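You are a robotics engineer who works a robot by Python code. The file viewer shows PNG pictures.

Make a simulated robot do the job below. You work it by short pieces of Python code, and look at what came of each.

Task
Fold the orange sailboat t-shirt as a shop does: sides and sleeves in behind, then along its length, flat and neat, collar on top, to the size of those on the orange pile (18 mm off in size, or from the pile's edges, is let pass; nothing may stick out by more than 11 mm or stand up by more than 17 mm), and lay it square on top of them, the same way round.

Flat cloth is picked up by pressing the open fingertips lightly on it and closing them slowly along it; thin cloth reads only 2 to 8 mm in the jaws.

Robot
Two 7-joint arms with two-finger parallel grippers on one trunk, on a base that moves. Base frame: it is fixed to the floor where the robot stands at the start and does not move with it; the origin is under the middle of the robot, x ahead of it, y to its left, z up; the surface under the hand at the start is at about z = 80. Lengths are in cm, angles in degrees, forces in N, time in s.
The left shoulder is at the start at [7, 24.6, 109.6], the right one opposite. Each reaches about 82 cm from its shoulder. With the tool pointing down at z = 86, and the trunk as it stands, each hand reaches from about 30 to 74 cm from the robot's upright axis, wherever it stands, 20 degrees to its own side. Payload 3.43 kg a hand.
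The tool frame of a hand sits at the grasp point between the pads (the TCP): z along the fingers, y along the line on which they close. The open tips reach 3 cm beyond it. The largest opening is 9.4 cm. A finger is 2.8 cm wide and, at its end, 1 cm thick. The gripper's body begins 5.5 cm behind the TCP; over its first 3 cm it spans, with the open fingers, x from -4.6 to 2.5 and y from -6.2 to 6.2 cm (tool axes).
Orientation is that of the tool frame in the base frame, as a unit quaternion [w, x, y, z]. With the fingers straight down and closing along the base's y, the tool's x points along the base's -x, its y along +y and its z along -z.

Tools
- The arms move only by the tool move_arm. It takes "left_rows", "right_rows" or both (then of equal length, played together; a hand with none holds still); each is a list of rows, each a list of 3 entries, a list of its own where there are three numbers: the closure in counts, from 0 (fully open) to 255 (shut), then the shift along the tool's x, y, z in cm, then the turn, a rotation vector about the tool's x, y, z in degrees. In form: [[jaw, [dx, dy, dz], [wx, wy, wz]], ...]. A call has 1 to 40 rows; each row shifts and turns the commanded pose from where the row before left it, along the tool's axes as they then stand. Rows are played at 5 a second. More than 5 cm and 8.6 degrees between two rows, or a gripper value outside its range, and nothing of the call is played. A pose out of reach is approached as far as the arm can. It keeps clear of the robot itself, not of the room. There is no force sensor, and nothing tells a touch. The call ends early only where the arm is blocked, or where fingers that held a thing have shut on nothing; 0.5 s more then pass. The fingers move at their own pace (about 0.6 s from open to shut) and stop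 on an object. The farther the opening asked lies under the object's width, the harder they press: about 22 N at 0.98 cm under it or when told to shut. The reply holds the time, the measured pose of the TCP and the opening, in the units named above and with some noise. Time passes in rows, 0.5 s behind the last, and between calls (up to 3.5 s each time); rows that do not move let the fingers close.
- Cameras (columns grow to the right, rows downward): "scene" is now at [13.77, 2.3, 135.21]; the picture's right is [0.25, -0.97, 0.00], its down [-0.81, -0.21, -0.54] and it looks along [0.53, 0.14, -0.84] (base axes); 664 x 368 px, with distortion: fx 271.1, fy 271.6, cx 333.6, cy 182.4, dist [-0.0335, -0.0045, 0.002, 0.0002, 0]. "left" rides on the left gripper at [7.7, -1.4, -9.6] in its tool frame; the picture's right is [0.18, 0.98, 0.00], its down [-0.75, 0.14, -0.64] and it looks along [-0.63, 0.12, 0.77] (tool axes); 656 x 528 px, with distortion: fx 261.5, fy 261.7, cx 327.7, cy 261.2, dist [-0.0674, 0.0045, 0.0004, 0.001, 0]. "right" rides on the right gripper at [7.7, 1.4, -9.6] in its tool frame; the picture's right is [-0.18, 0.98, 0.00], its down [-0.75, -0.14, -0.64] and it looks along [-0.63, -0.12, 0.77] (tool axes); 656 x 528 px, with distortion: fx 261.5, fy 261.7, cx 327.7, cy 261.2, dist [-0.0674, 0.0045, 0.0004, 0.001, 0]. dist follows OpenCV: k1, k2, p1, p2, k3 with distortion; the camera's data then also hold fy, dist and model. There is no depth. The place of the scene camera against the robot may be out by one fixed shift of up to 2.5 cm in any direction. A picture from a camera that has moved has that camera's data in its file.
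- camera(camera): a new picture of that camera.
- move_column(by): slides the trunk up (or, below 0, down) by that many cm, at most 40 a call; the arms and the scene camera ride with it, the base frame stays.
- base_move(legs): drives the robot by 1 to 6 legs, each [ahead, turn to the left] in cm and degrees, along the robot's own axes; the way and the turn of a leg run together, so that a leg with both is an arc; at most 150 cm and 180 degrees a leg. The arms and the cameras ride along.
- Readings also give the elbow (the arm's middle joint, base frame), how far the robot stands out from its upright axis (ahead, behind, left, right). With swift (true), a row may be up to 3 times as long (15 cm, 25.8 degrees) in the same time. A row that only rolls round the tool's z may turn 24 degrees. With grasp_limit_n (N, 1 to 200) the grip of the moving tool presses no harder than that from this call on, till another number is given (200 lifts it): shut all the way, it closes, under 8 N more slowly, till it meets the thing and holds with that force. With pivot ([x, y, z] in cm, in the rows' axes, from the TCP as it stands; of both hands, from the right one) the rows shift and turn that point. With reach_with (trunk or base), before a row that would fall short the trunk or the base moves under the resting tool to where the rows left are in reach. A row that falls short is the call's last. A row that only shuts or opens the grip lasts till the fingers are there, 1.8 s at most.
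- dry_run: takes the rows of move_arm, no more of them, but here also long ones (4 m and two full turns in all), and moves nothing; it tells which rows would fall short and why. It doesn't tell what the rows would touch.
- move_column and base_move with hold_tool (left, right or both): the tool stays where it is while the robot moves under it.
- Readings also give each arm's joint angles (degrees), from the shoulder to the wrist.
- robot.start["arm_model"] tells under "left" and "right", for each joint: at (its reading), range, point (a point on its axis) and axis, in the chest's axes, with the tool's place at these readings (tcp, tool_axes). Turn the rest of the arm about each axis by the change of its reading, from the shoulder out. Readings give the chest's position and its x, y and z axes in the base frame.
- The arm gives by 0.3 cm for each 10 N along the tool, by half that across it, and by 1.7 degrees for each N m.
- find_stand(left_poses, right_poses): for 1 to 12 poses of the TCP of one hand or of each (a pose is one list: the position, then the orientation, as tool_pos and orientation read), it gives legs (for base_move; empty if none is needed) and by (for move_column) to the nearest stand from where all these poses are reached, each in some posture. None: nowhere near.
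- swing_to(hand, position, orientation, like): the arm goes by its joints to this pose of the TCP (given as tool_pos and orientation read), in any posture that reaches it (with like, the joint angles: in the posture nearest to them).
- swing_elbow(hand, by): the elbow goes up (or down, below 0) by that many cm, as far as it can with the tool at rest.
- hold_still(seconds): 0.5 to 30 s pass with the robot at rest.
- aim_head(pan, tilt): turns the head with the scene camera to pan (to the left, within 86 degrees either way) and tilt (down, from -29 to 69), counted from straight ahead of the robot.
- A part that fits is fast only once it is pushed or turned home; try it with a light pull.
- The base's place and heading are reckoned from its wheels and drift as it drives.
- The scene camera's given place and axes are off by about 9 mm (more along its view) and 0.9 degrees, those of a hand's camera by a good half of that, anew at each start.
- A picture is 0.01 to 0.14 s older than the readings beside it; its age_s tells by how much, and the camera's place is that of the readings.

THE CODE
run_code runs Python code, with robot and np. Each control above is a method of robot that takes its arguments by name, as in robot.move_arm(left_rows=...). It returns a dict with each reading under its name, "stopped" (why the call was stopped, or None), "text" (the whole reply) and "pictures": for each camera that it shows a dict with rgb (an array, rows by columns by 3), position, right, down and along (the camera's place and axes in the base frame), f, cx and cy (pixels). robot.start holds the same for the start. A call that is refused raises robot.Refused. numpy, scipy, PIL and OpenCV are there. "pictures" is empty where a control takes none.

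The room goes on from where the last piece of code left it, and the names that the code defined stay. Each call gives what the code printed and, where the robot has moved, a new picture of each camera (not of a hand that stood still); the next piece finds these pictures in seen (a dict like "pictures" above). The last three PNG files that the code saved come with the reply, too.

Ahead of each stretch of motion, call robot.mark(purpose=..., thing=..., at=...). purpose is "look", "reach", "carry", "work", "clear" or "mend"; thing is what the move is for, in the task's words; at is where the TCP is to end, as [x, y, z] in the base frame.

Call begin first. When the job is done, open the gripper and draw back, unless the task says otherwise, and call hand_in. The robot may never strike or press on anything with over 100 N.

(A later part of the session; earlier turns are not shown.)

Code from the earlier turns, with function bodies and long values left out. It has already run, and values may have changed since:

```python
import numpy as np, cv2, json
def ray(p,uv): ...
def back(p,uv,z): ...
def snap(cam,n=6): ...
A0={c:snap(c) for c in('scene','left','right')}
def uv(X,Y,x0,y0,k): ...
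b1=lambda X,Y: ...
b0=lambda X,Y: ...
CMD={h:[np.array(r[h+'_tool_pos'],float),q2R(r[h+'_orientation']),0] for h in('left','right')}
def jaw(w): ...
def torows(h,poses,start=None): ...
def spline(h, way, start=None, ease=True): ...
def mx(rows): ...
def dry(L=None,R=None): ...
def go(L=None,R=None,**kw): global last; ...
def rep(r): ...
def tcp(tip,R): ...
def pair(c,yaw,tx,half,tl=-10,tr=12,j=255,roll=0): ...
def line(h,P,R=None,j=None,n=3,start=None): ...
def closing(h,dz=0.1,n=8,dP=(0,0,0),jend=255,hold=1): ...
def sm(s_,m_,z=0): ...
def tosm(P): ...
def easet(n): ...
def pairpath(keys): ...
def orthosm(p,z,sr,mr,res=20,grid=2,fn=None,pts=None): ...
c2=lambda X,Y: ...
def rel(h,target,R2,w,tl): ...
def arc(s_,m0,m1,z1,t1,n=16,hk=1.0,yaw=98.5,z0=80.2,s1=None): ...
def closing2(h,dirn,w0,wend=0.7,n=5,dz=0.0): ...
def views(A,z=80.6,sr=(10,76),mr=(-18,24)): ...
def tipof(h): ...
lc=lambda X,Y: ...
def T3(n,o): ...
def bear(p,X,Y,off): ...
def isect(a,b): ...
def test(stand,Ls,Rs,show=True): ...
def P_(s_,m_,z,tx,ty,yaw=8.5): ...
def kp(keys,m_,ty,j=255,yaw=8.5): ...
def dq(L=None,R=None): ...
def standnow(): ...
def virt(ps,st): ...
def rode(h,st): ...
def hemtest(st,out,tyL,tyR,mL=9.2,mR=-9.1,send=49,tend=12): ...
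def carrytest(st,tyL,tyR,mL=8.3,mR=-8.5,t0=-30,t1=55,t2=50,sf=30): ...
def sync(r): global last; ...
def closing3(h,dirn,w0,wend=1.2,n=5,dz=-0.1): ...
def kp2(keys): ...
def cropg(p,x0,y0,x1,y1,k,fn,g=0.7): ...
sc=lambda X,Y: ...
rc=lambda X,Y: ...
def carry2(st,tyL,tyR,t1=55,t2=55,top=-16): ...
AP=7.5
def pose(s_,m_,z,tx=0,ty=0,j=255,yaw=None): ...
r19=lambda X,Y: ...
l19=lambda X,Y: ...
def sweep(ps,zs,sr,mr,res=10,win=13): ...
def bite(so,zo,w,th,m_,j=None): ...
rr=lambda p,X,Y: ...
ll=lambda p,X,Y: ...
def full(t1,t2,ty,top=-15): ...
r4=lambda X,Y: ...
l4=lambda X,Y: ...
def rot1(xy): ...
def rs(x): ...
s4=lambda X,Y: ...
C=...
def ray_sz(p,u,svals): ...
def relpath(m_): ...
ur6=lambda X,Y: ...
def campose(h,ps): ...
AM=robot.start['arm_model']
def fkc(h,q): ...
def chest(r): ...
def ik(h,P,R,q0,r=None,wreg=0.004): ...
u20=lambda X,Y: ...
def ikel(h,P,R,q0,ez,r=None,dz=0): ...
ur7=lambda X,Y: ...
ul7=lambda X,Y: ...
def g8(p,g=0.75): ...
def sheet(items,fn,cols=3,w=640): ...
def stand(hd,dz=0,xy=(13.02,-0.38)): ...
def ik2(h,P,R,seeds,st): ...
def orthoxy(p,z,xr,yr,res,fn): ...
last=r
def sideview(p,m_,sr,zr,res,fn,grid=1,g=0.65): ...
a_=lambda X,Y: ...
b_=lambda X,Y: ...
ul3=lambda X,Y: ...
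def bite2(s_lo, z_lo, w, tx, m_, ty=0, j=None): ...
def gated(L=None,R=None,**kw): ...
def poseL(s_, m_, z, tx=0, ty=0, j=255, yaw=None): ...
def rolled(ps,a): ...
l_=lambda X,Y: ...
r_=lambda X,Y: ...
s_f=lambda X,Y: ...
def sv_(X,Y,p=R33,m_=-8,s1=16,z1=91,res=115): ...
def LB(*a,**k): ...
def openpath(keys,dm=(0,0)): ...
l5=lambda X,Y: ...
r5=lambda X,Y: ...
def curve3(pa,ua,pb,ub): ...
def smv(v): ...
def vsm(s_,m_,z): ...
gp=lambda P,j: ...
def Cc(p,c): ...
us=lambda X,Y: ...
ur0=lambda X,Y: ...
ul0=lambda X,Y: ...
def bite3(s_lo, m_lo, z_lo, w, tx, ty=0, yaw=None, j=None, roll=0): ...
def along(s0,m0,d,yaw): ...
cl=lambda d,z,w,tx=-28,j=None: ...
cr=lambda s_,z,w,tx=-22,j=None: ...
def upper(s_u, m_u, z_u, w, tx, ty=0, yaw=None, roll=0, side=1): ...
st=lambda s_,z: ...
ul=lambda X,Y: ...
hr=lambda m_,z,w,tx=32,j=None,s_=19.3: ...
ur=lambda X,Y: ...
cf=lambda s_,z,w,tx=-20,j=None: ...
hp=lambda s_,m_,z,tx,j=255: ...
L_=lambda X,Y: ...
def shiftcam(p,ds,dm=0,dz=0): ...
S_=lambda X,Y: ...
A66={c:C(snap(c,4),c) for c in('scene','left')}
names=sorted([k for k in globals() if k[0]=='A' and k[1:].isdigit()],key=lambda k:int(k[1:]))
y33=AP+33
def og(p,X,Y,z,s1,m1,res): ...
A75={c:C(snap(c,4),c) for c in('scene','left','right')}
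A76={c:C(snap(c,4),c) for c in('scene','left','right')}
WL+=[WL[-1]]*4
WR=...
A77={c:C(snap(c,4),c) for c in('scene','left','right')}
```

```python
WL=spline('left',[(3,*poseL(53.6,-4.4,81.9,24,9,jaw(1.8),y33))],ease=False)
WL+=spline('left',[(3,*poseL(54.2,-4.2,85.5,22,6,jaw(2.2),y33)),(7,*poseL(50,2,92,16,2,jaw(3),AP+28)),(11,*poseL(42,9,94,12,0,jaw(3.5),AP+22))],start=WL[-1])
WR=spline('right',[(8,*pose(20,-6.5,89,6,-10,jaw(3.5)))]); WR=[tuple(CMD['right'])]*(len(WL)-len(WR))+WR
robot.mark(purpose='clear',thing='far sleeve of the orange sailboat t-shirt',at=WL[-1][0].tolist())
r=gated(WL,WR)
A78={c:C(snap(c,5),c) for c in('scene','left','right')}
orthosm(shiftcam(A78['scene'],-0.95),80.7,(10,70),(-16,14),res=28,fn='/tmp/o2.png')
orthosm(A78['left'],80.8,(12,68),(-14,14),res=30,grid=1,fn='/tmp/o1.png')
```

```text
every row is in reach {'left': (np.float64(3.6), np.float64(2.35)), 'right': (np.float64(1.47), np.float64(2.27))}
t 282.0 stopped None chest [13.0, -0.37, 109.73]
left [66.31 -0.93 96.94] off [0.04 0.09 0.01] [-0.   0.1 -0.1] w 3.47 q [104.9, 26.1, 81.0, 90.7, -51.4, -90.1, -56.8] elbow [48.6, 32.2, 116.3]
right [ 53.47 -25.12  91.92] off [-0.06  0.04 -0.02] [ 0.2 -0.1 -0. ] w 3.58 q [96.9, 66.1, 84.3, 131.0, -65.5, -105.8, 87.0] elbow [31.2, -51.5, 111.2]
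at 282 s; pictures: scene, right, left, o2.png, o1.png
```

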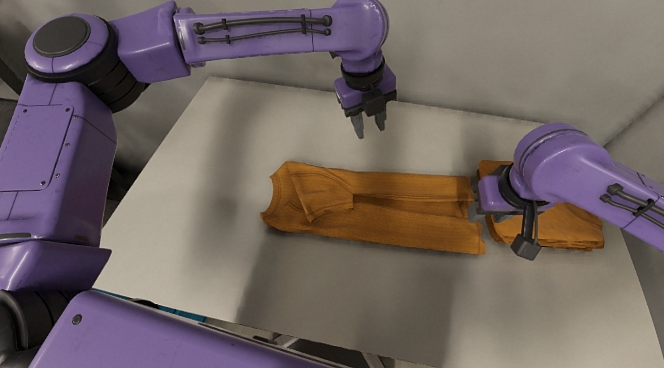

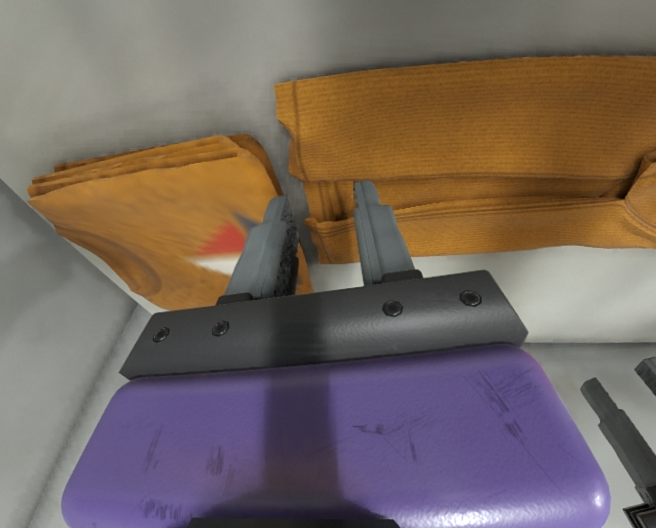

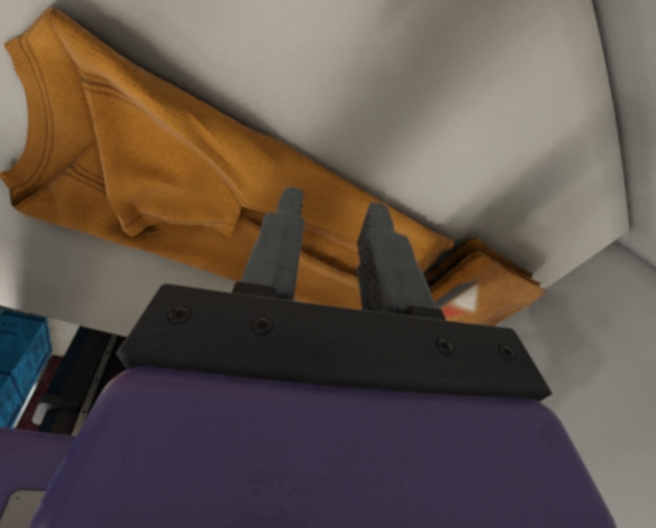

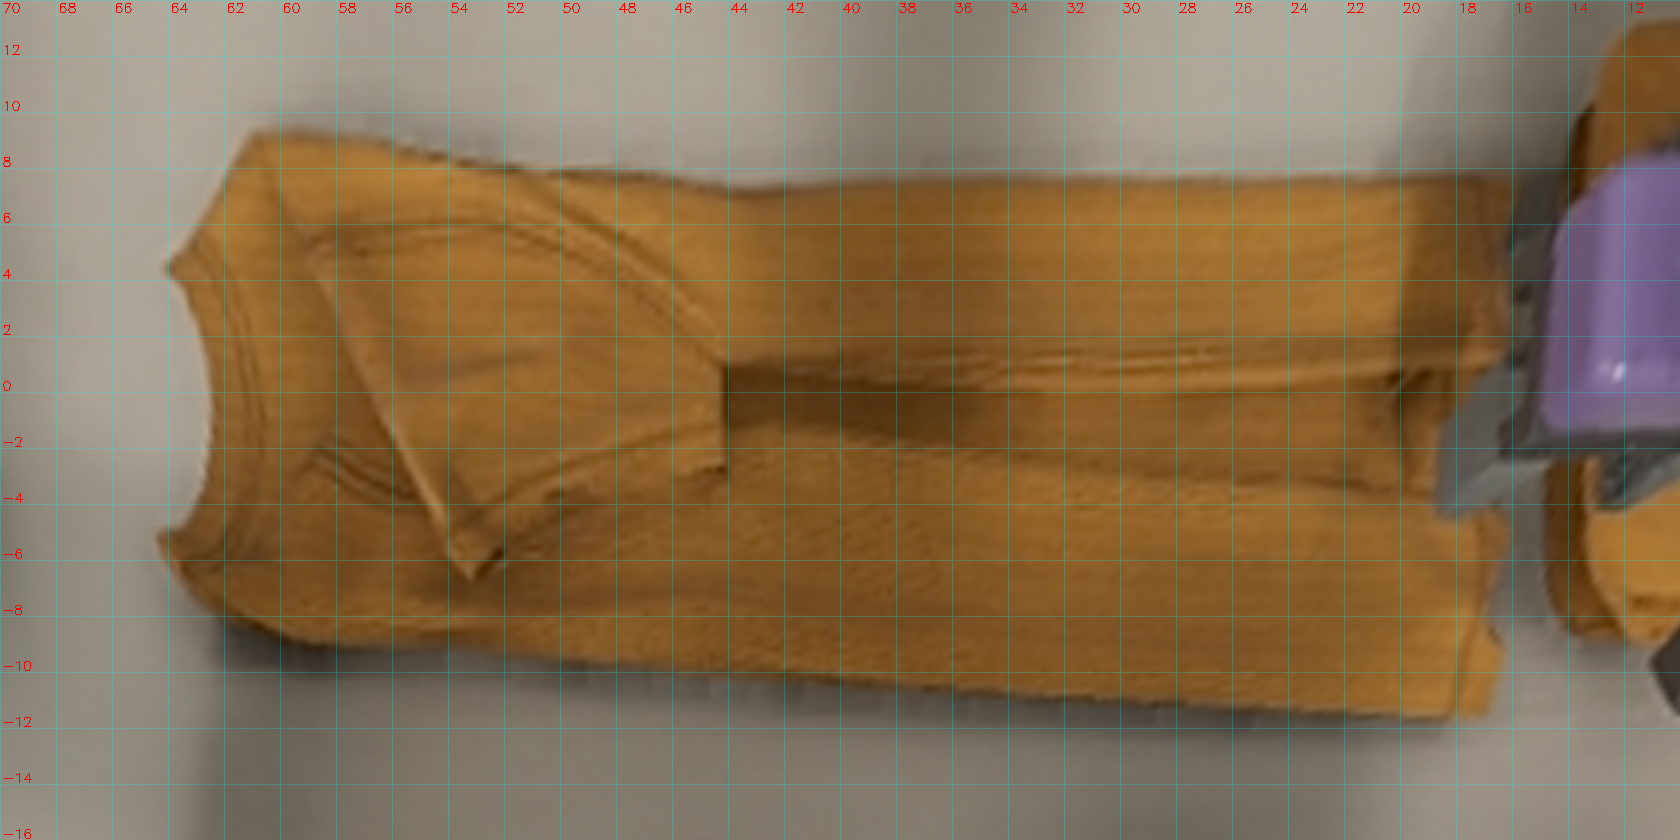

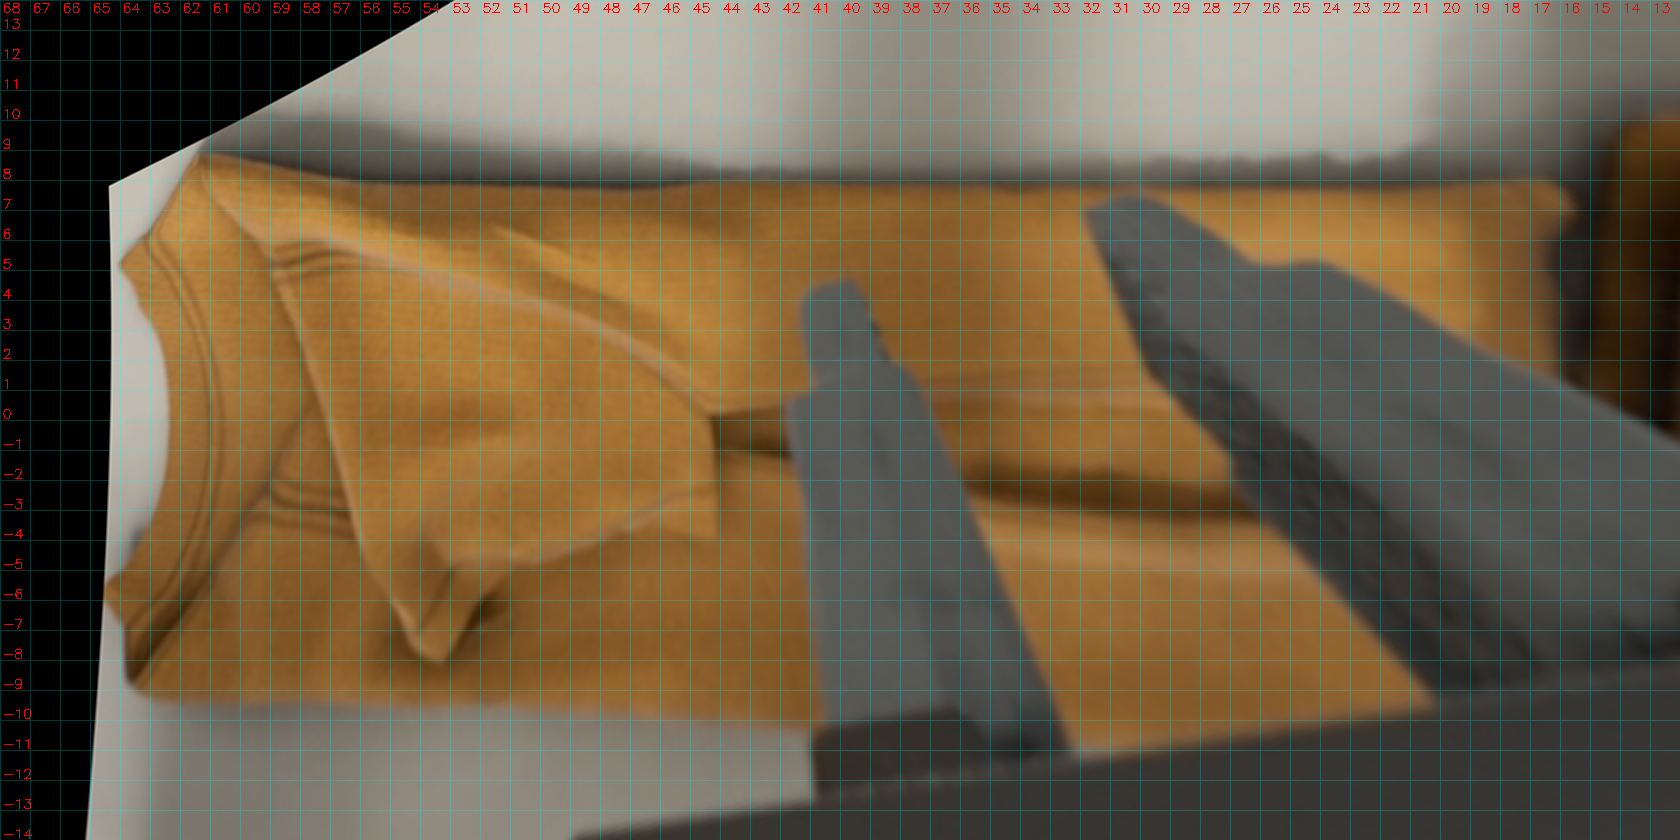

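```python
Sc=shiftcam(A78['scene'],-0.95); Lc=A78['left']
oL=lambda X,Y: og(Lc,X,Y,80.8,68,14,30); oS=lambda X,Y: og(Sc,X,Y,80.7,70,14,28)
for n,a,b in [('far junction',(275,268),(312,250)),('cuff top',(440,660),(472,578)),('cuff bottom',(715,537),(725,470)),('armpit',(710,413),(724,362)),('fold corner',(200,153),(255,132)),('far tip',(120,265),(167,267)),('near tip',(105,590),(157,540)),('near junction',(268,493),(313,462))]:
    T3(n,[oL(*a),oS(*b)])
orthosm(A78['right'],80.7,(8,50),(-14,12),res=38,grid=1,fn='/tmp/o1.png')
cropg(Lc,0,0,280,260,6,'/tmp/o2.png')
print(tosm(A78['right']['position']),A78['right']['position'][2])
```

```text
far junction [58.85  5.05] z 80.74 err 0.1
cuff top [53.09 -7.13] z 81.79 err 0.6
cuff bottom [44.24 -3.3 ] z 81.65 err 0.7
armpit [44.32  0.6 ] z 81.46 err 1.2
fold corner [60.92  8.96] z 81.25 err 3.0
far tip [64.32  4.91] z 80.1 err 1.7
near tip [64.3  -5.45] z 81.07 err 0.4
near junction [58.95 -2.48] z 80.73 err 1.9
[ 22.77133655 -15.94689514] 100.3143001103734
at 282 s; pictures: o1.png, o2.png
```

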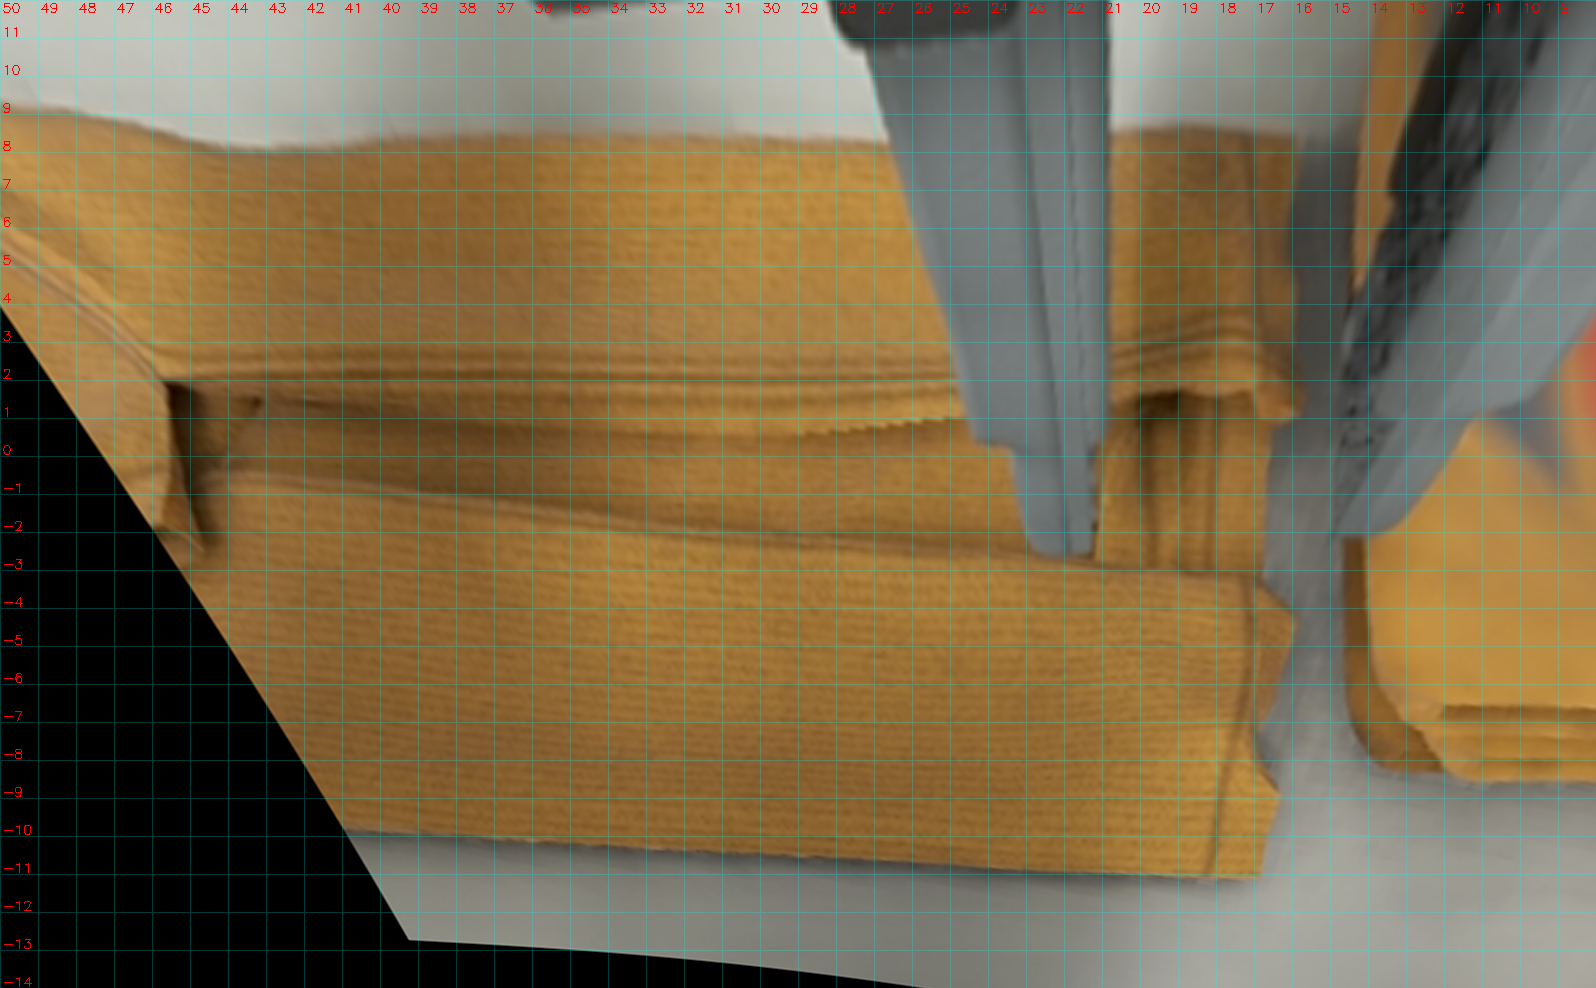

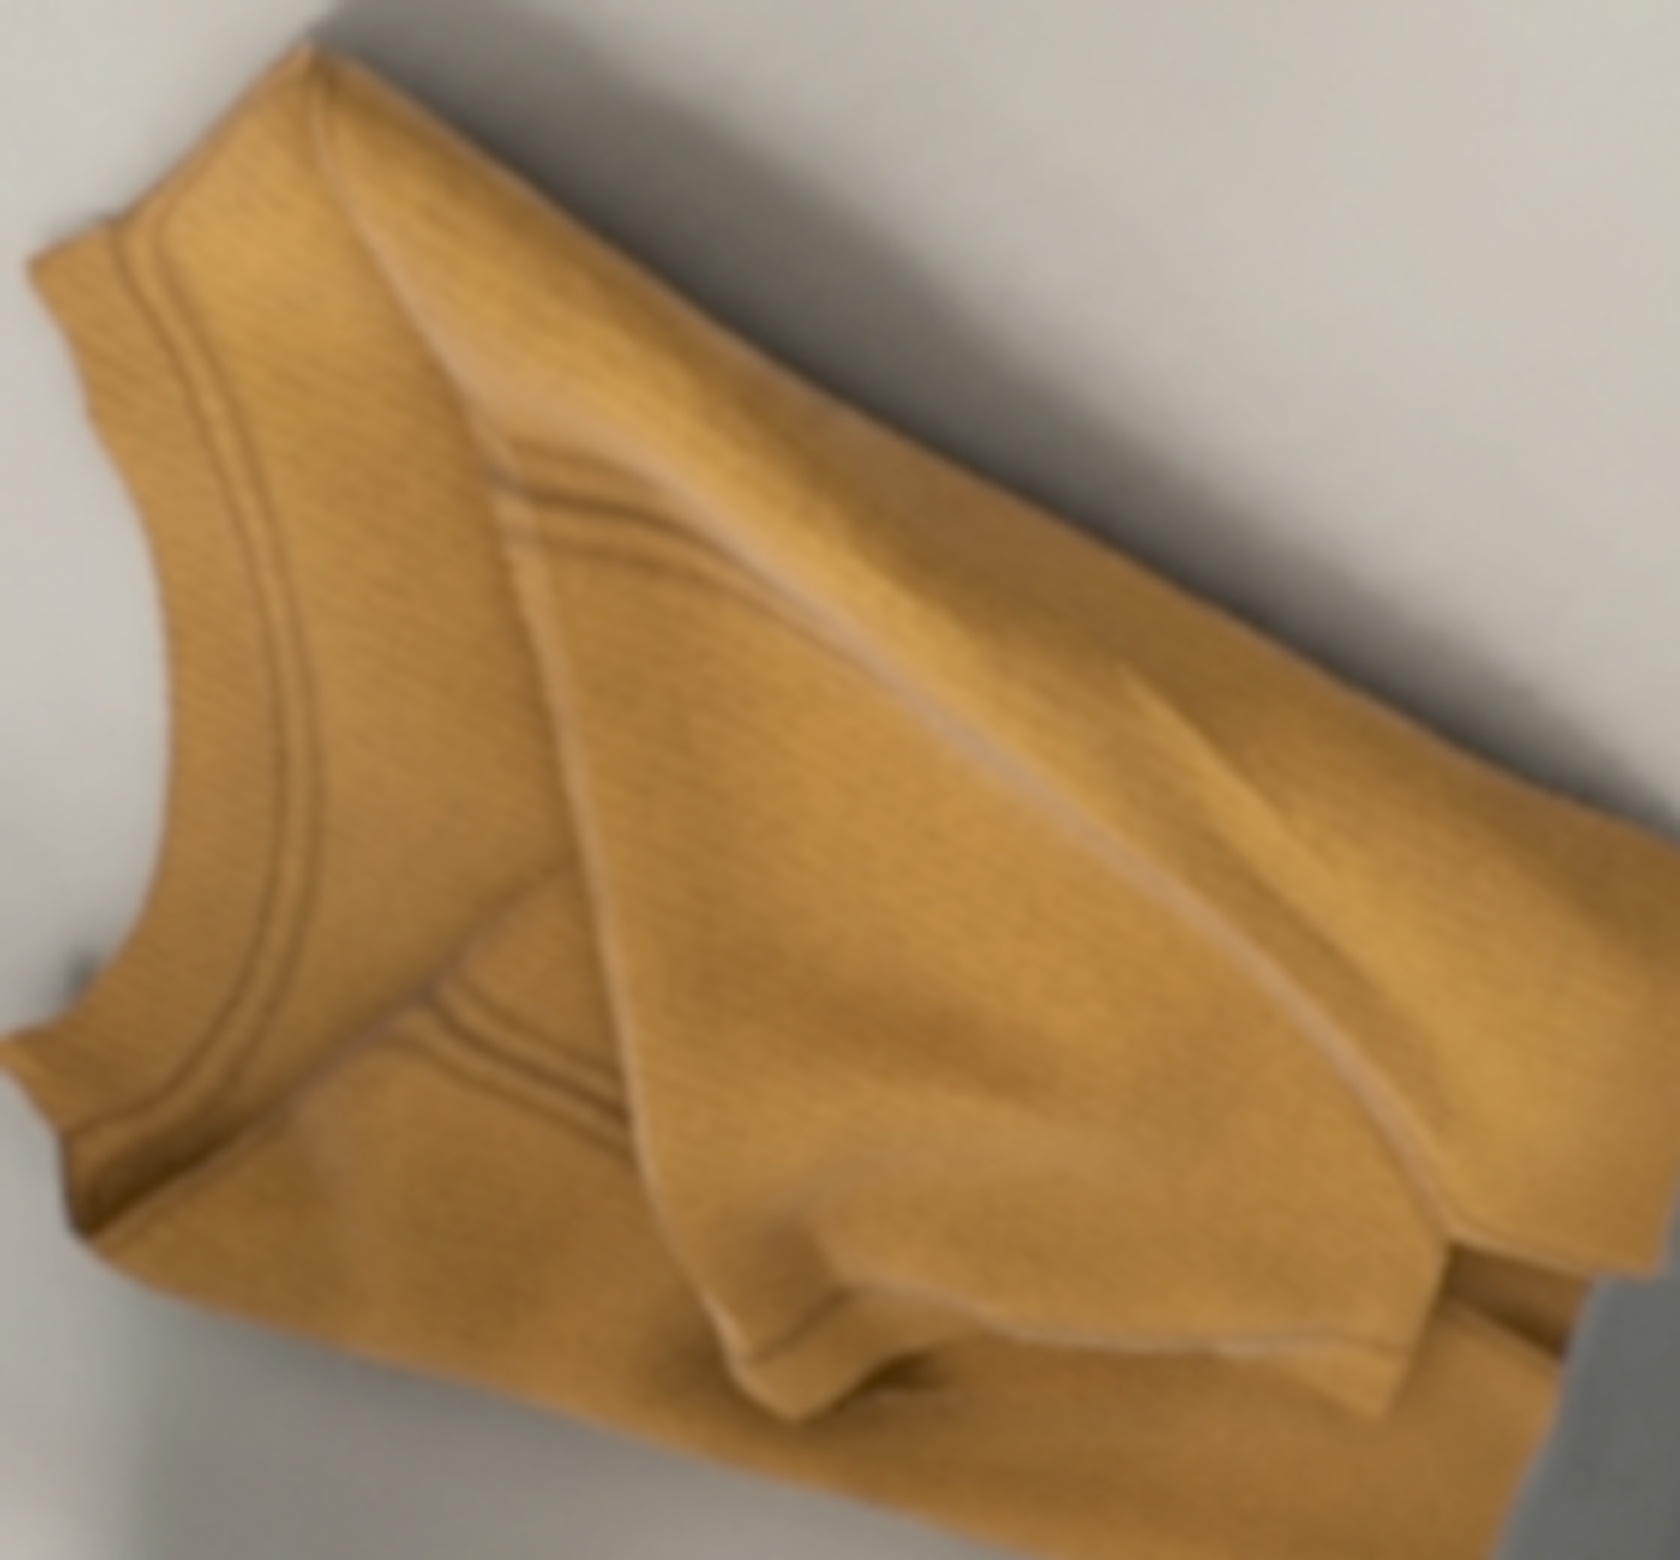

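```python
qL0=np.array(last['left_joint angles']); qR0=np.array(last['right_joint angles'])
loL,hiL=np.array(AM['left']['range']).T; loR,hiR=np.array(AM['right']['range']).T
print(np.c_[loL,hiL].T.round(0)); print(np.c_[loR,hiR].T.round(0))
def chk(hd,keys,dz=0,tyL=0,tyR=-5,yl=0,yr=0,mL=6.0,mR=-8.4):
    ql,qr=qL0.copy(),qR0.copy(); out=[]
    for (s_,z,tx) in keys:
        a=poseL(s_,mL,z,tx,tyL,255,AP+yl); b=pose(s_,mR,z,tx,tyR,255,AP+yr)
        ql,el,PL=ik('left',a[0],a[1],ql,stand(hd,dz)); qr,er,PR=ik('right',b[0],b[1],qr,stand(hd,dz))
        print(f'  {s_:5.1f} {z:5.1f} {tx:4.0f} | L {el:4.1f}',ql.round(0),f'| R {er:4.1f}',qr.round(0),'elb',PR[3].round(0))
keys=[(21.5,80.3,-8),(21.5,80.3,0),(19,92,-10),(21,103,0),(35,98,20),(46,82,35),(48,80.5,40),(40,98,25),(26,105,5)]
for hd in(-15,-25,-33):
    print(hd); chk(hd,keys)
```

```text
[[ -66.  -23. -147.    2. -164. -164. -172.]
 [ 170.  147.  147.  144.  164.  164.  172.]]
[[ -66.  -23. -147.    2. -164. -164. -172.]
 [ 170.  147.  147.  144.  164.  164.  172.]]
-15
   21.5  80.3   -8 | L  0.0 [  85.  -23.   78.   21.  -51. -108.  -79.] | R  0.0 [ 82.  52.  86. 117. -71. -88.  69.] elb [ 27. -51. 107.]
   21.5  80.3    0 | L  0.0 [ 87.  -9.  79.  45. -55. -96. -75.] | R  0.0 [ 85.  47.  83. 118. -74. -94.  78.] elb [ 29. -50. 107.]
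   19.0  92.0  -10 | L  2.2 [  95.  -23.   90.   23.  -47. -125.  -68.] | R  0.0 [  94.   56.   92.  117.  -49. -101.   70.] elb [ 25. -52. 111.]
   21.0 103.0    0 | L  0.0 [ 105.  -16.   96.   30.  -38. -130.  -63.] | R  0.0 [ 115.   46.   89.  112.  -32. -117.   84.] elb [ 28. -49. 119.]
   35.0  98.0   20 | L  0.0 [  86.   36.  109.  100.  -56. -106.  -61.] | R  0.0 [ 122.   11.   80.  108.  -34. -116.  107.] elb [ 37. -35. 124.]
   46.0  82.0   35 | L  0.0 [ 59.  68. 107. 118. -76. -61. -96.] | R  0.0 [  95.  -23.   71.   83.  -45. -131.  128.] elb [ 42. -19. 111.]
   48.0  80.5   40 | L  0.0 [  54.   73.  108.  119.  -73.  -51. -109.] | R  1.6 [  77.  -23.   78.   78.  -39. -164.  151.] elb [ 41. -19. 103.]
   40.0  98.0   25 | L  0.0 [ 92.  51. 102. 110. -54. -92. -70.] | R  0.0 [ 100.   -1.   96.  100.  -19. -160.  146.] elb [ 42. -30. 115.]
   26.0 105.0    5 | L  0.0 [ 108.    5.   93.   60.  -34. -121.  -59.] | R  0.0 [  91.   30.  118.  111.  -12. -164.  131.] elb [ 36. -45. 111.]
-25
   21.5  80.3   -8 | L  0.0 [  91.    3.   74.   55.  -49. -103.  -65.] | R  0.0 [ 81.  36.  88. 106. -69. -91.  65.] elb [ 25. -49. 105.]
   21.5  80.3    0 | L  0.0 [ 91.  11.  76.  66. -56. -92. -66.] | R  0.0 [ 84.  32.  84. 107. -72. -95.  73.] elb [ 27. -48. 107.]
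   19.0  92.0  -10 | L  0.0 [  99.   -5.   78.   41.  -34. -122.  -61.] | R  0.0 [  92.   40.   94.  106.  -50. -102.   66.] elb [ 24. -51. 111.]
   21.0 103.0    0 | L  0.0 [ 110.    8.   84.   57.  -30. -121.  -56.] | R  0.0 [ 111.   31.   91.  102.  -34. -116.   78.] elb [ 26. -47. 119.]
   35.0  98.0   20 | L  0.0 [102.  55.  92. 111. -52. -93. -63.] | R  0.0 [ 120.   -0.   82.   99.  -37. -115.  100.] elb [ 33. -34. 124.]
   46.0  82.0   35 | L  0.0 [  85.   87.   78.  127.  -75.  -50. -100.] | R  2.6 [  72.  -23.   84.   83.  -48. -164.  142.] elb [ 37. -23. 102.]
   48.0  80.5   40 | L  0.0 [  82.   92.   75.  127.  -71.  -41. -114.] | R  5.6 [  70.  -23.   82.   83.  -52. -164.  142.] elb [ 36. -23. 100.]
   40.0  98.0   25 | L  0.0 [112.  68.  80. 120. -51. -83. -72.] | R  0.0 [  99.  -12.   97.   91.  -25. -160.  137.] elb [ 37. -29. 114.]
   26.0 105.0    5 | L  0.0 [ 119.   22.   77.   76.  -28. -109.  -60.] | R  0.0 [  91.   16.  118.  101.  -18. -164.  124.] elb [ 32. -43. 111.]
-33
   21.5  80.3   -8 | L  0.0 [ 94.  18.  71.  70. -50. -99. -59.] | R  0.0 [ 80.  24.  89.  97. -68. -93.  61.] elb [ 23. -47. 105.]
   21.5  80.3    0 | L  0.0 [ 93.  25.  73.  79. -57. -90. -61.] | R  0.0 [ 83.  20.  86.  99. -72. -96.  68.] elb [ 25. -46. 106.]
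   19.0  92.0  -10 | L  0.0 [ 104.   12.   73.   60.  -33. -116.  -55.] | R  0.0 [  91.   27.   95.   97.  -50. -104.   63.] elb [ 23. -48. 110.]
   21.0 103.0    0 | L  0.0 [ 115.   22.   78.   71.  -28. -117.  -52.] | R  0.0 [ 109.   20.   93.   93.  -36. -116.   73.] elb [ 24. -45. 119.]
   35.0  98.0   20 | L  0.0 [111.  68.  83. 119. -51. -92. -62.] | R  0.0 [ 119.   -9.   84.   92.  -38. -115.   94.] elb [ 30. -32. 123.]
   46.0  82.0   35 | L  0.0 [ 100.  103.   62.  133.  -76.  -53. -101.] | R  5.7 [  65.  -23.   86.   86.  -59. -164.  134.] elb [ 32. -26.  99.]
   48.0  80.5   40 | L  0.0 [ 101.  110.   57.  132.  -72.  -47. -115.] | R  8.4 [  61.  -23.   83.   86.  -66. -164.  133.] elb [ 32. -25.  97.]
   40.0  98.0   25 | L  0.0 [123.  82.  71. 127. -51. -87. -69.] | R  0.0 [  98.  -21.   99.   84.  -30. -159.  130.] elb [ 34. -28. 114.]
   26.0 105.0    5 | L  0.0 [ 126.   34.   70.   87.  -27. -107.  -57.] | R  0.0 [  90.    5.  118.   92.  -23. -163.  117.] elb [ 30. -41. 111.]
at 282 s; pictures: none, as the robot has not moved
```

```python
keys=[(26,80.3,-5),(28,80.3,-5),(30,80.3,-5),(27,92,-5),(27,103,5),(38,98,22),(49,82,35),(51,80.5,35),(53,80.5,35),(44,98,25),(32,105,8)]
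for hd in(-3.7,-12):
    print(hd); chk(hd,keys,tyR=-12)
print(-52.6); chk(-52.6,[(32,105,8),(28,105,5),(18,102,0),(8,96,5),(-2,91,15),(-8,88,22)],tyR=-22)
```

```text
-3.7
   26.0  80.3   -5 | L  0.8 [  81.  -23.   89.   32.  -64. -107.  -79.] | R  0.0 [ 84.  65.  81. 134. -86. -84.  86.] elb [ 31. -51. 107.]
   28.0  80.3   -5 | L  0.0 [  81.  -19.   89.   38.  -63. -109.  -77.] | R  0.0 [ 84.  61.  81. 134. -87. -85.  91.] elb [ 33. -50. 107.]
   30.0  80.3   -5 | L  0.0 [  82.  -12.   89.   48.  -63. -109.  -73.] | R  0.0 [ 84.  57.  80. 134. -87. -86.  95.] elb [ 35. -49. 107.]
   27.0  92.0   -5 | L  0.0 [  93.  -22.   95.   33.  -51. -123.  -71.] | R  0.0 [ 99.  64.  89. 136. -61. -98.  92.] elb [ 32. -51. 112.]
   27.0 103.0    5 | L  0.0 [ 102.  -14.  103.   42.  -43. -125.  -66.] | R  0.0 [ 120.   54.   88.  128.  -35. -118.  102.] elb [ 34. -48. 119.]
   38.0  98.0   22 | L  0.0 [  83.   23.  113.   92.  -57. -107.  -67.] | R  0.0 [ 124.   18.   79.  119.  -36. -118.  121.] elb [ 42. -33. 125.]
   49.0  82.0   35 | L  0.0 [ 52.  51. 118. 109. -74. -75. -99.] | R  0.0 [ 107.  -20.   65.   92.  -45. -116.  130.] elb [ 45. -15. 116.]
   51.0  80.5   35 | L  0.0 [  50.   54.  119.  110.  -74.  -73. -103.] | R  0.0 [ 100.  -23.   65.   86.  -46. -121.  133.] elb [ 45. -13. 113.]
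   53.0  80.5   35 | L  0.0 [  49.   57.  120.  111.  -72.  -73. -106.] | R  0.0 [  89.  -23.   72.   82.  -47. -137.  141.] elb [ 45. -13. 108.]
   44.0  98.0   25 | L  0.0 [  84.   38.  111.  102.  -54. -100.  -74.] | R  0.0 [ 111.    5.   88.  109.  -29. -139.  140.] elb [ 45. -27. 120.]
   32.0 105.0    8 | L  0.0 [ 104.    1.  101.   62.  -39. -122.  -63.] | R  0.0 [ 106.   40.  106.  124.  -26. -139.  126.] elb [ 40. -43. 117.]
-12
   26.0  80.3   -5 | L  0.0 [  89.   -8.   76.   50.  -52. -100.  -73.] | R  0.0 [ 82.  52.  83. 127. -84. -86.  83.] elb [ 30. -51. 107.]
   28.0  80.3   -5 | L  0.0 [ 90.  -2.  75.  58. -52. -99. -71.] | R  0.0 [ 82.  48.  83. 127. -85. -86.  87.] elb [ 31. -50. 106.]
   30.0  80.3   -5 | L  0.0 [ 91.   2.  75.  64. -53. -98. -69.] | R  0.0 [ 83.  45.  83. 126. -85. -87.  91.] elb [ 33. -48. 106.]
   27.0  92.0   -5 | L  0.0 [ 101.   -4.   79.   55.  -39. -113.  -66.] | R  0.0 [ 97.  51.  91. 128. -61. -98.  89.] elb [ 30. -50. 112.]
   27.0 103.0    5 | L  0.0 [ 110.    3.   87.   60.  -33. -114.  -65.] | R  0.0 [ 117.   42.   90.  121.  -39. -114.   97.] elb [ 32. -47. 120.]
   38.0  98.0   22 | L  0.0 [ 99.  40.  93. 102. -52. -90. -71.] | R  0.0 [ 123.    9.   81.  112.  -39. -116.  115.] elb [ 39. -33. 125.]
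   49.0  82.0   35 | L  0.0 [  78.   69.   87.  118.  -70.  -55. -104.] | R  0.0 [  90.  -23.   74.   85.  -49. -139.  137.] elb [ 43. -18. 109.]
   51.0  80.5   35 | L  0.0 [  76.   72.   87.  118.  -69.  -54. -108.] | R  0.5 [  73.  -23.   81.   81.  -47. -164.  153.] elb [ 41. -17. 102.]
   53.0  80.5   35 | L  0.0 [  75.   75.   87.  118.  -67.  -54. -112.] | R  2.2 [  71.  -23.   82.   81.  -50. -164.  153.] elb [ 41. -17. 101.]
   44.0  98.0   25 | L  0.0 [104.  54.  88. 111. -49. -84. -79.] | R  0.0 [ 101.   -4.   96.  102.  -24. -159.  150.] elb [ 43. -27. 115.]
   32.0 105.0    8 | L  0.0 [ 116.   16.   83.   75.  -30. -108.  -67.] | R  0.0 [  93.   25.  116.  116.  -18. -161.  139.] elb [ 39. -41. 112.]
-52.6
   32.0 105.0    8 | L  0.0 [ 123.   83.   85.  119.  -25. -132.  -32.] | R  0.0 [ 111.  -10.  101.   92.  -57. -104.   76.] elb [ 20. -37. 120.]
   28.0 105.0    5 | L  0.0 [ 121.   73.   84.  111.  -26. -131.  -32.] | R  0.0 [ 107.   -5.  102.   92.  -57. -103.   70.] elb [ 18. -39. 119.]
   18.0 102.0    0 | L  0.0 [ 112.   52.   84.   91.  -32. -126.  -36.] | R  0.0 [  97.    5.  103.   88.  -61. -101.   56.] elb [ 15. -44. 114.]
    8.0  96.0    5 | L  0.0 [ 101.   38.   86.   74.  -47. -110.  -49.] | R  0.0 [ 90.  10. 101.  83. -72. -96.  41.] elb [ 13. -45. 110.]
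   -2.0  91.0   15 | L  0.0 [ 94.  24.  88.  53. -60. -91. -64.] | R  0.0 [ 86.  12.  98.  74. -85. -88.  26.] elb [ 13. -46. 108.]
   -8.0  88.0   22 | L  0.0 [ 89.  12.  89.  33. -63. -79. -77.] | R  0.0 [ 84.  11.  95.  66. -95. -79.  17.] elb [ 13. -45. 107.]
at 282 s; pictures: none, as the robot has not moved
```

```python
y15=AP+12
W=spline('left',[(5,*poseL(54,4,88.5,10,0,jaw(1),AP+16)),(9,*poseL(60.4,0.5,82.6,8,0,255,y15)),(11,*poseL(60.8,0.3,80.28,8,0,255,y15))])
W+=spline('left',[(11,*poseL(73.3,0.4,80.28,8,0,255,y15))],start=W[-1])
robot.mark(purpose='work',thing='orange sailboat t-shirt (slide it clear of the pile)',at=W[-1][0].tolist())
r=gated(W)
A79={c:C(snap(c,4),c) for c in('scene','left','right')}
orthosm(shiftcam(A79['scene'],-0.95),80.7,(10,82),(-16,14),res=24,fn='/tmp/o2.png')
```

```text
every row is in reach {'left': (np.float64(3.38), np.float64(1.49))}
t 286.5 stopped stopped in row 21 (left hand): the arm was blocked; the commanded pose is now the measured one chest [13.1, -0.48, 109.6]
left [54.35 25.37 83.38] off [ 0.52 -3.37  0.13] [-0.1 -0.2 -0.1] w 0.0 q [95.7, 81.5, 70.3, 128.1, -71.2, -83.8, -86.3] elbow [30.4, 51.5, 109.3]
right [ 53.55 -25.22  91.84] off [ 0.02 -0.06 -0.1 ] [ 0.3  0.1 -0.1] w 3.58 q [97.1, 66.0, 84.4, 130.9, -65.2, -105.9, 87.0] elbow [31.2, -51.5, 111.1]
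at 286 s; pictures: scene, left, o2.png
```

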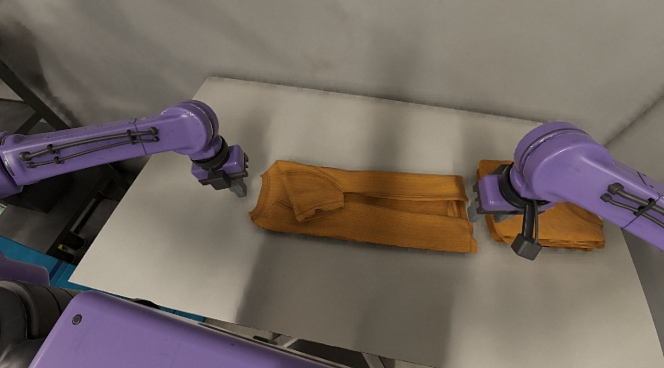

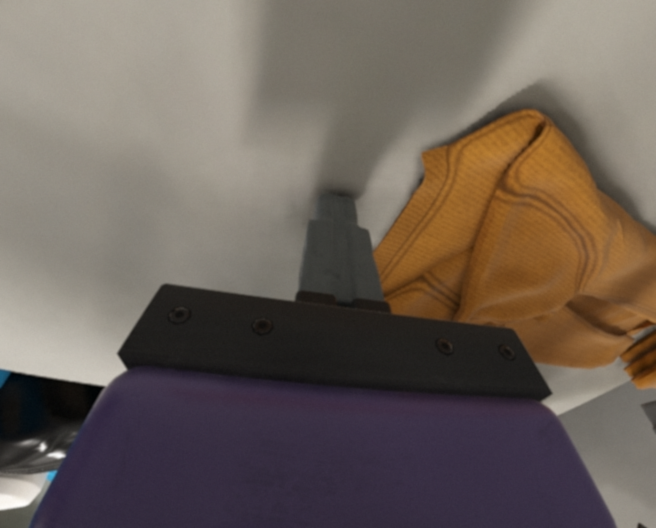

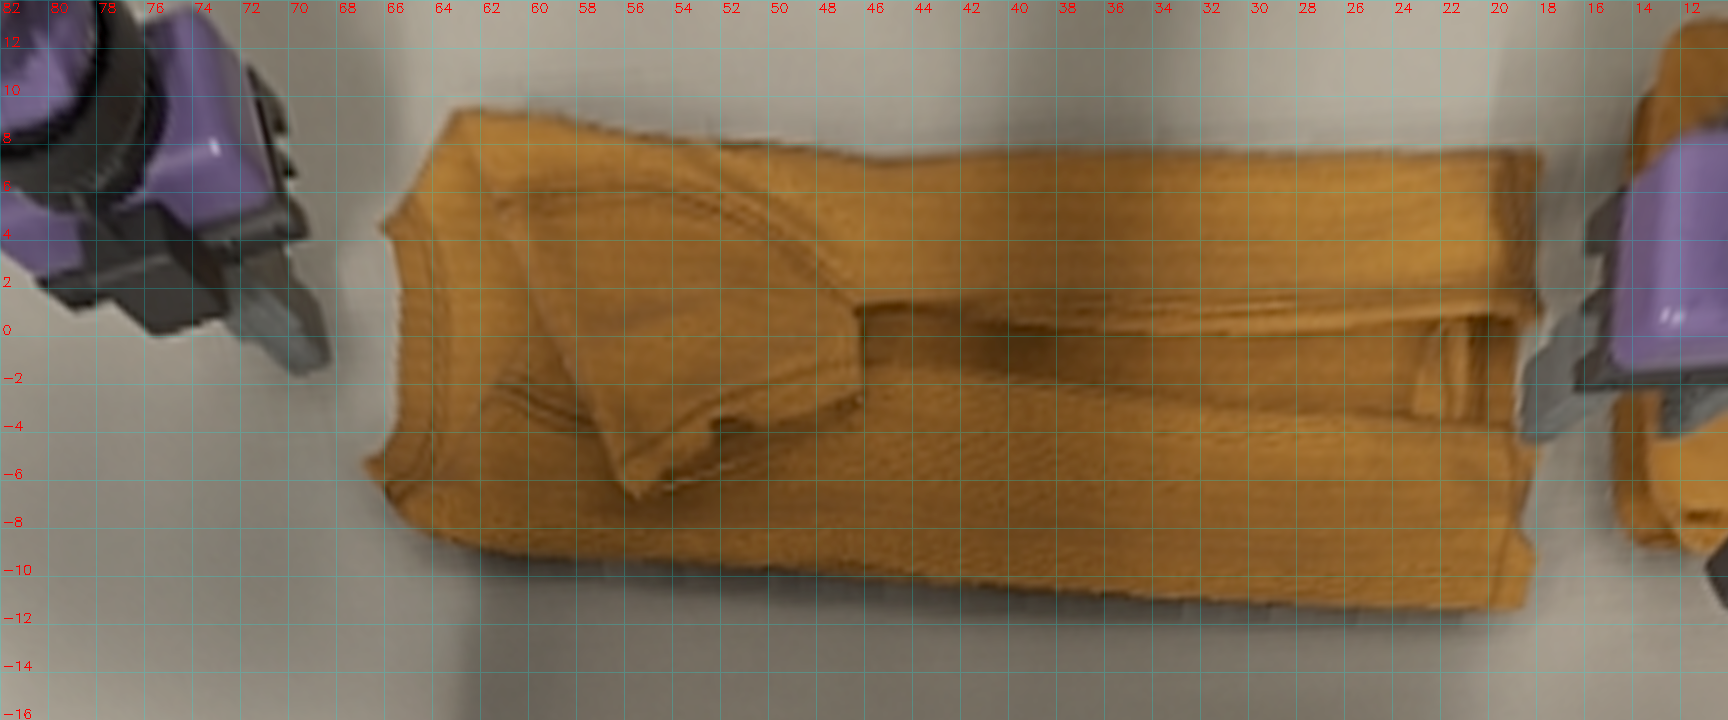

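```python
print(r['text'])
sync(r)
for k in ['A0','A1','A2','A66']:
    a=globals()[k]
    if 'scene' in a: print(k,a['scene']['position'].round(1),a['scene']['along'].round(2))
cropg(A66['scene'],0,0,332,368,4,'/tmp/o1.png',g=0.6)
cropg(A0['scene'],0,0,664,368,2,'/tmp/o2.png',g=0.6)
```

```text
time: 286.5
left_tool_pos: [54.35, 25.37, 83.38]
left_orientation: [0.07, 0.983, 0.168, 0.013]
left_width: 0.0
left_joint angles: [95.7, 81.5, 70.3, 128.1, -71.2, -83.8, -86.3]
left_elbow: [30.4, 51.5, 109.3]
right_tool_pos: [53.55, -25.22, 91.84]
right_orientation: [0.09, -0.069, 0.993, -0.044]
right_width: 3.58
right_joint angles: [97.1, 66.0, 84.4, 130.9, -65.2, -105.9, 87.0]
right_elbow: [31.2, -51.5, 111.1]
left joints allow a turn about the tool's z of: [80.0, -260.0]
trunk travel left (down, up): [-67.6, 16.4]
robot x, y, heading: [12.97, -0.22, -3.7]
stands out: [48.0, 27.0, 60.0, 56.0]
chest position: [13.1, -0.48, 109.6]
chest axes: [[0.998, -0.0635, -0.001], [0.0635, 0.998, 0.001], [0.001, -0.001, 1.0]]
head pan, tilt: [14.7, 57.1]
stopped in row 21 (left hand): the arm was blocked; the commanded pose is now the measured one
A0 [ 13.8   2.3 135.2] [ 0.53  0.14 -0.84]
A1 [ 26.8   1.  135.2] [ 0.53  0.1  -0.84]
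A2 [ 26.9   1.  135.1] [ 0.53  0.1  -0.84]
A66 [ 2.620e+01 -1.000e-01  1.341e+02] [ 0.54  0.09 -0.84]
at 286 s; pictures: o1.png, o2.png
```

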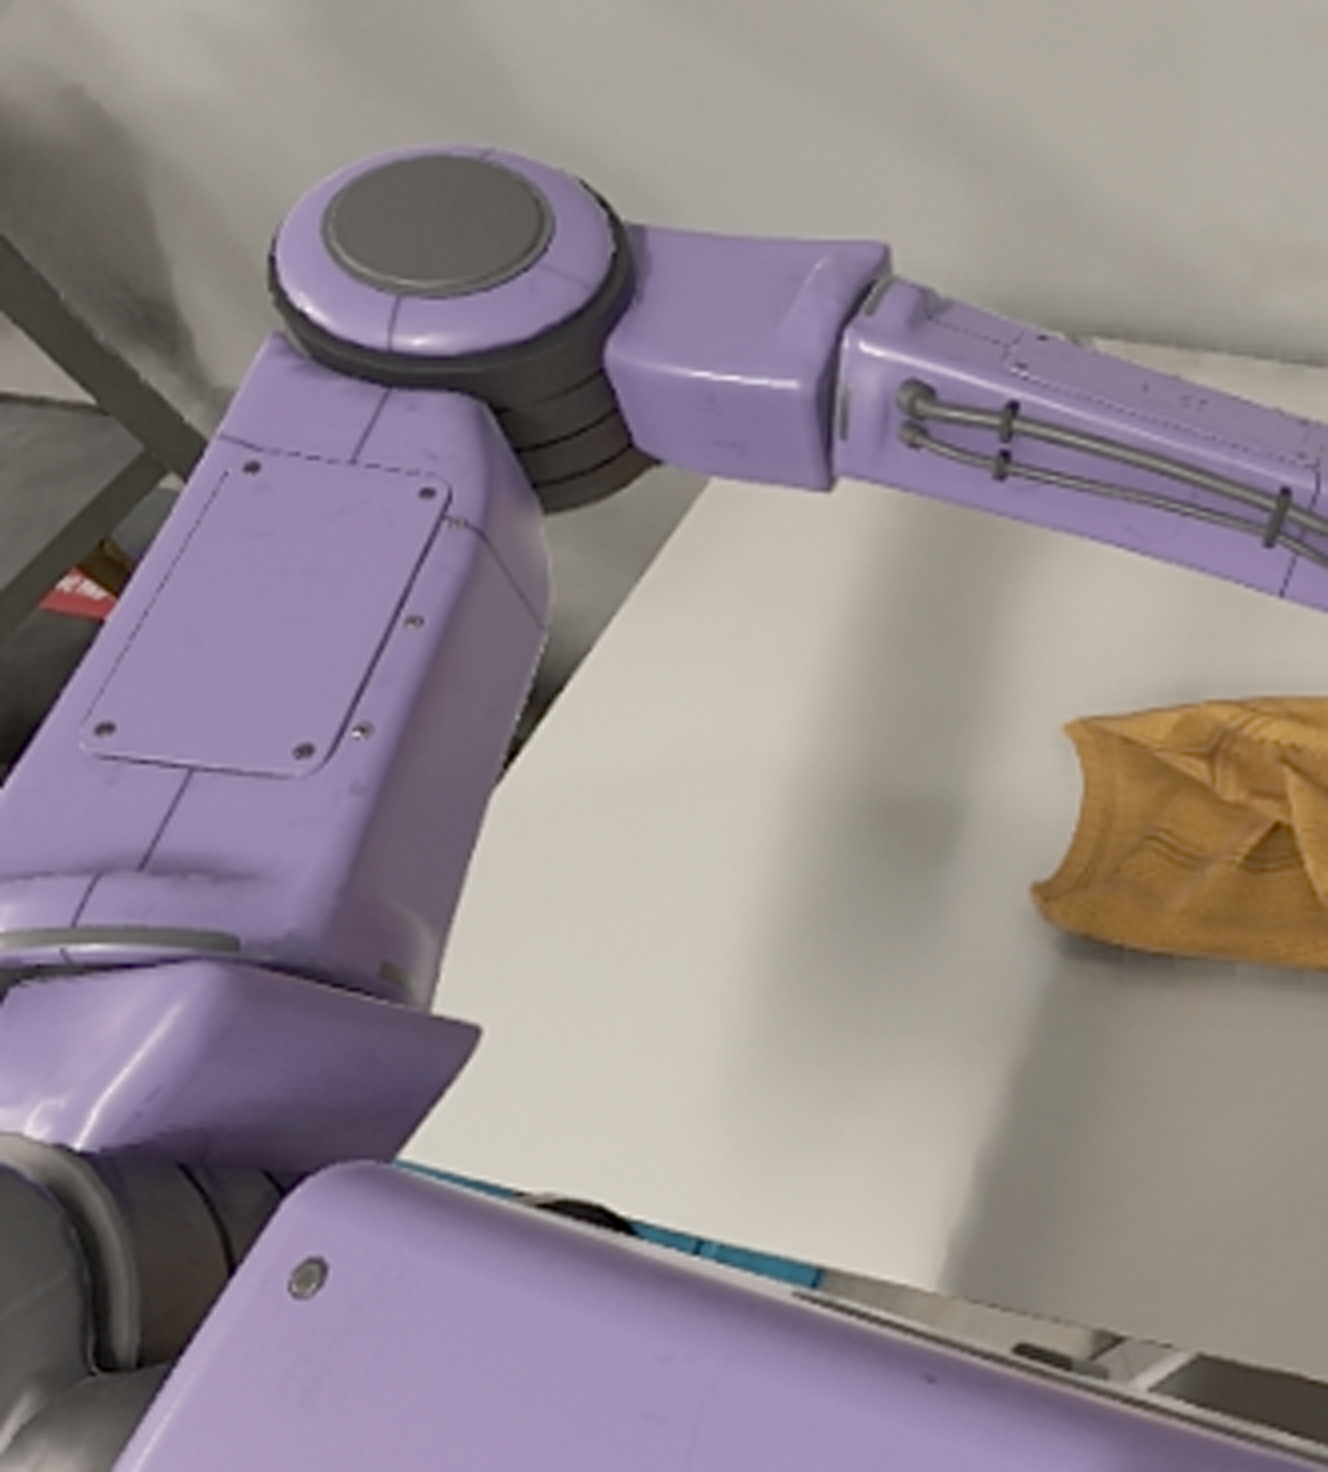

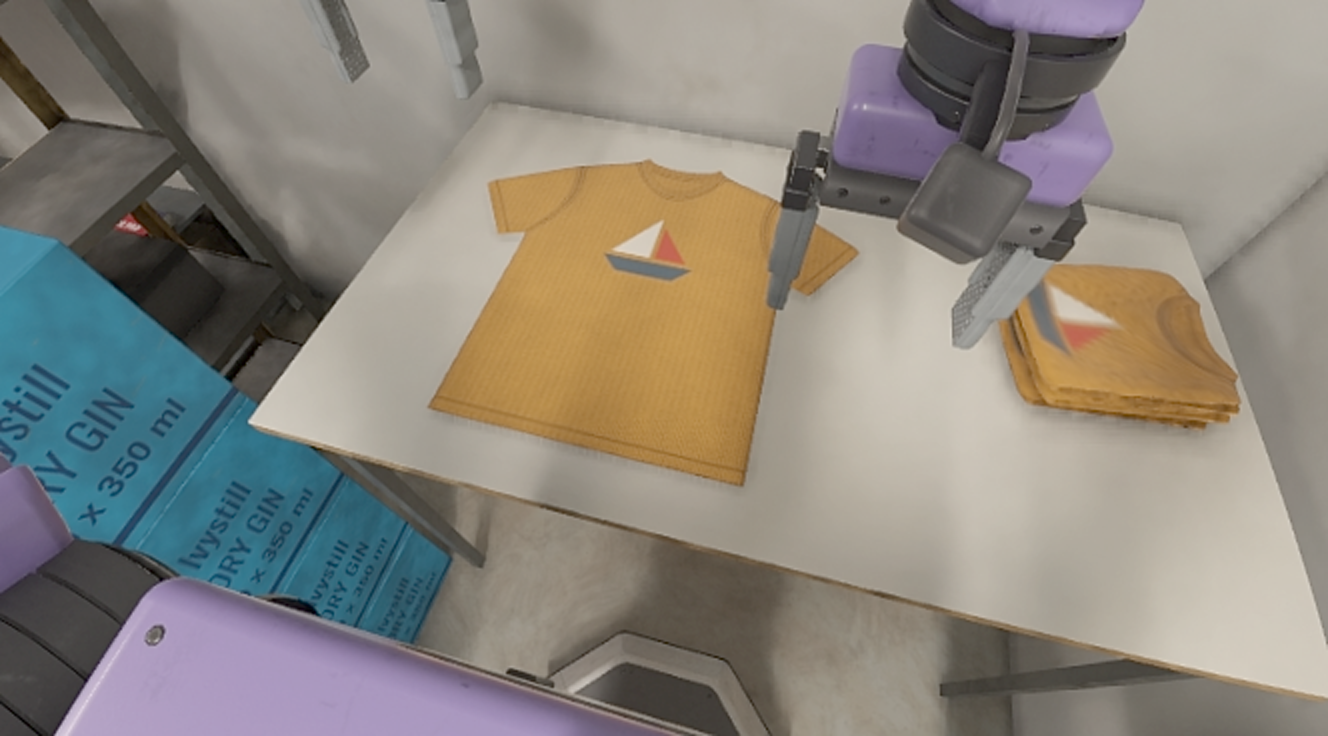

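```python
p0=C(A0['scene'],'scene')
def raypts(p,u,ys):
    d=ray(p,u)[0]; o=p['position']; return [(o+d*(y-o[1])/d[1]).round(1).tolist() for y in ys]
print('bottom far corner',back(p0,uv(450,558,0,0,2),0).round(1), back(p0,uv(415,643,0,0,2),0).round(1))
print('top far corner',raypts(p0,uv(58,240,0,0,2),[56,58,60,62]))
print('top edge near',raypts(p0,uv(0,297,0,0,2),[56,58,60,62]))
print('seam1',raypts(p0,uv(240,392,0,0,2),[56,58,60,62]))
print('seam2',raypts(p0,uv(345,475,0,0,2),[56,58,60,62]))
for k in names:
    a=globals()[k]
    if isinstance(a,dict) and 'scene' in a and k in('A1','A2','A3'): cropg(a['scene'],0,0,664,368,2,f'/tmp/o{k[1]}.png',g=0.7)
```

```text
bottom far corner [[31.2 57.3  0. ]] [[12.2 56.6  0. ]]
top far corner [[31.0, 56.0, 104.2], [31.6, 58.0, 103.1], [32.3, 60.0, 102.1], [32.9, 62.0, 101.0]]
top edge near [[25.0, 56.0, 104.1], [25.5, 58.0, 103.0], [25.9, 60.0, 101.9], [26.3, 62.0, 100.8]]
seam1 [[30.9, 56.0, 79.9], [31.6, 58.0, 78.0], [32.2, 60.0, 76.0], [32.9, 62.0, 74.0]]
seam2 [[31.0, 56.0, 54.3], [31.6, 58.0, 51.4], [32.3, 60.0, 48.5], [32.9, 62.0, 45.6]]
at 286 s; pictures: o1.png, o2.png, o3.png
```

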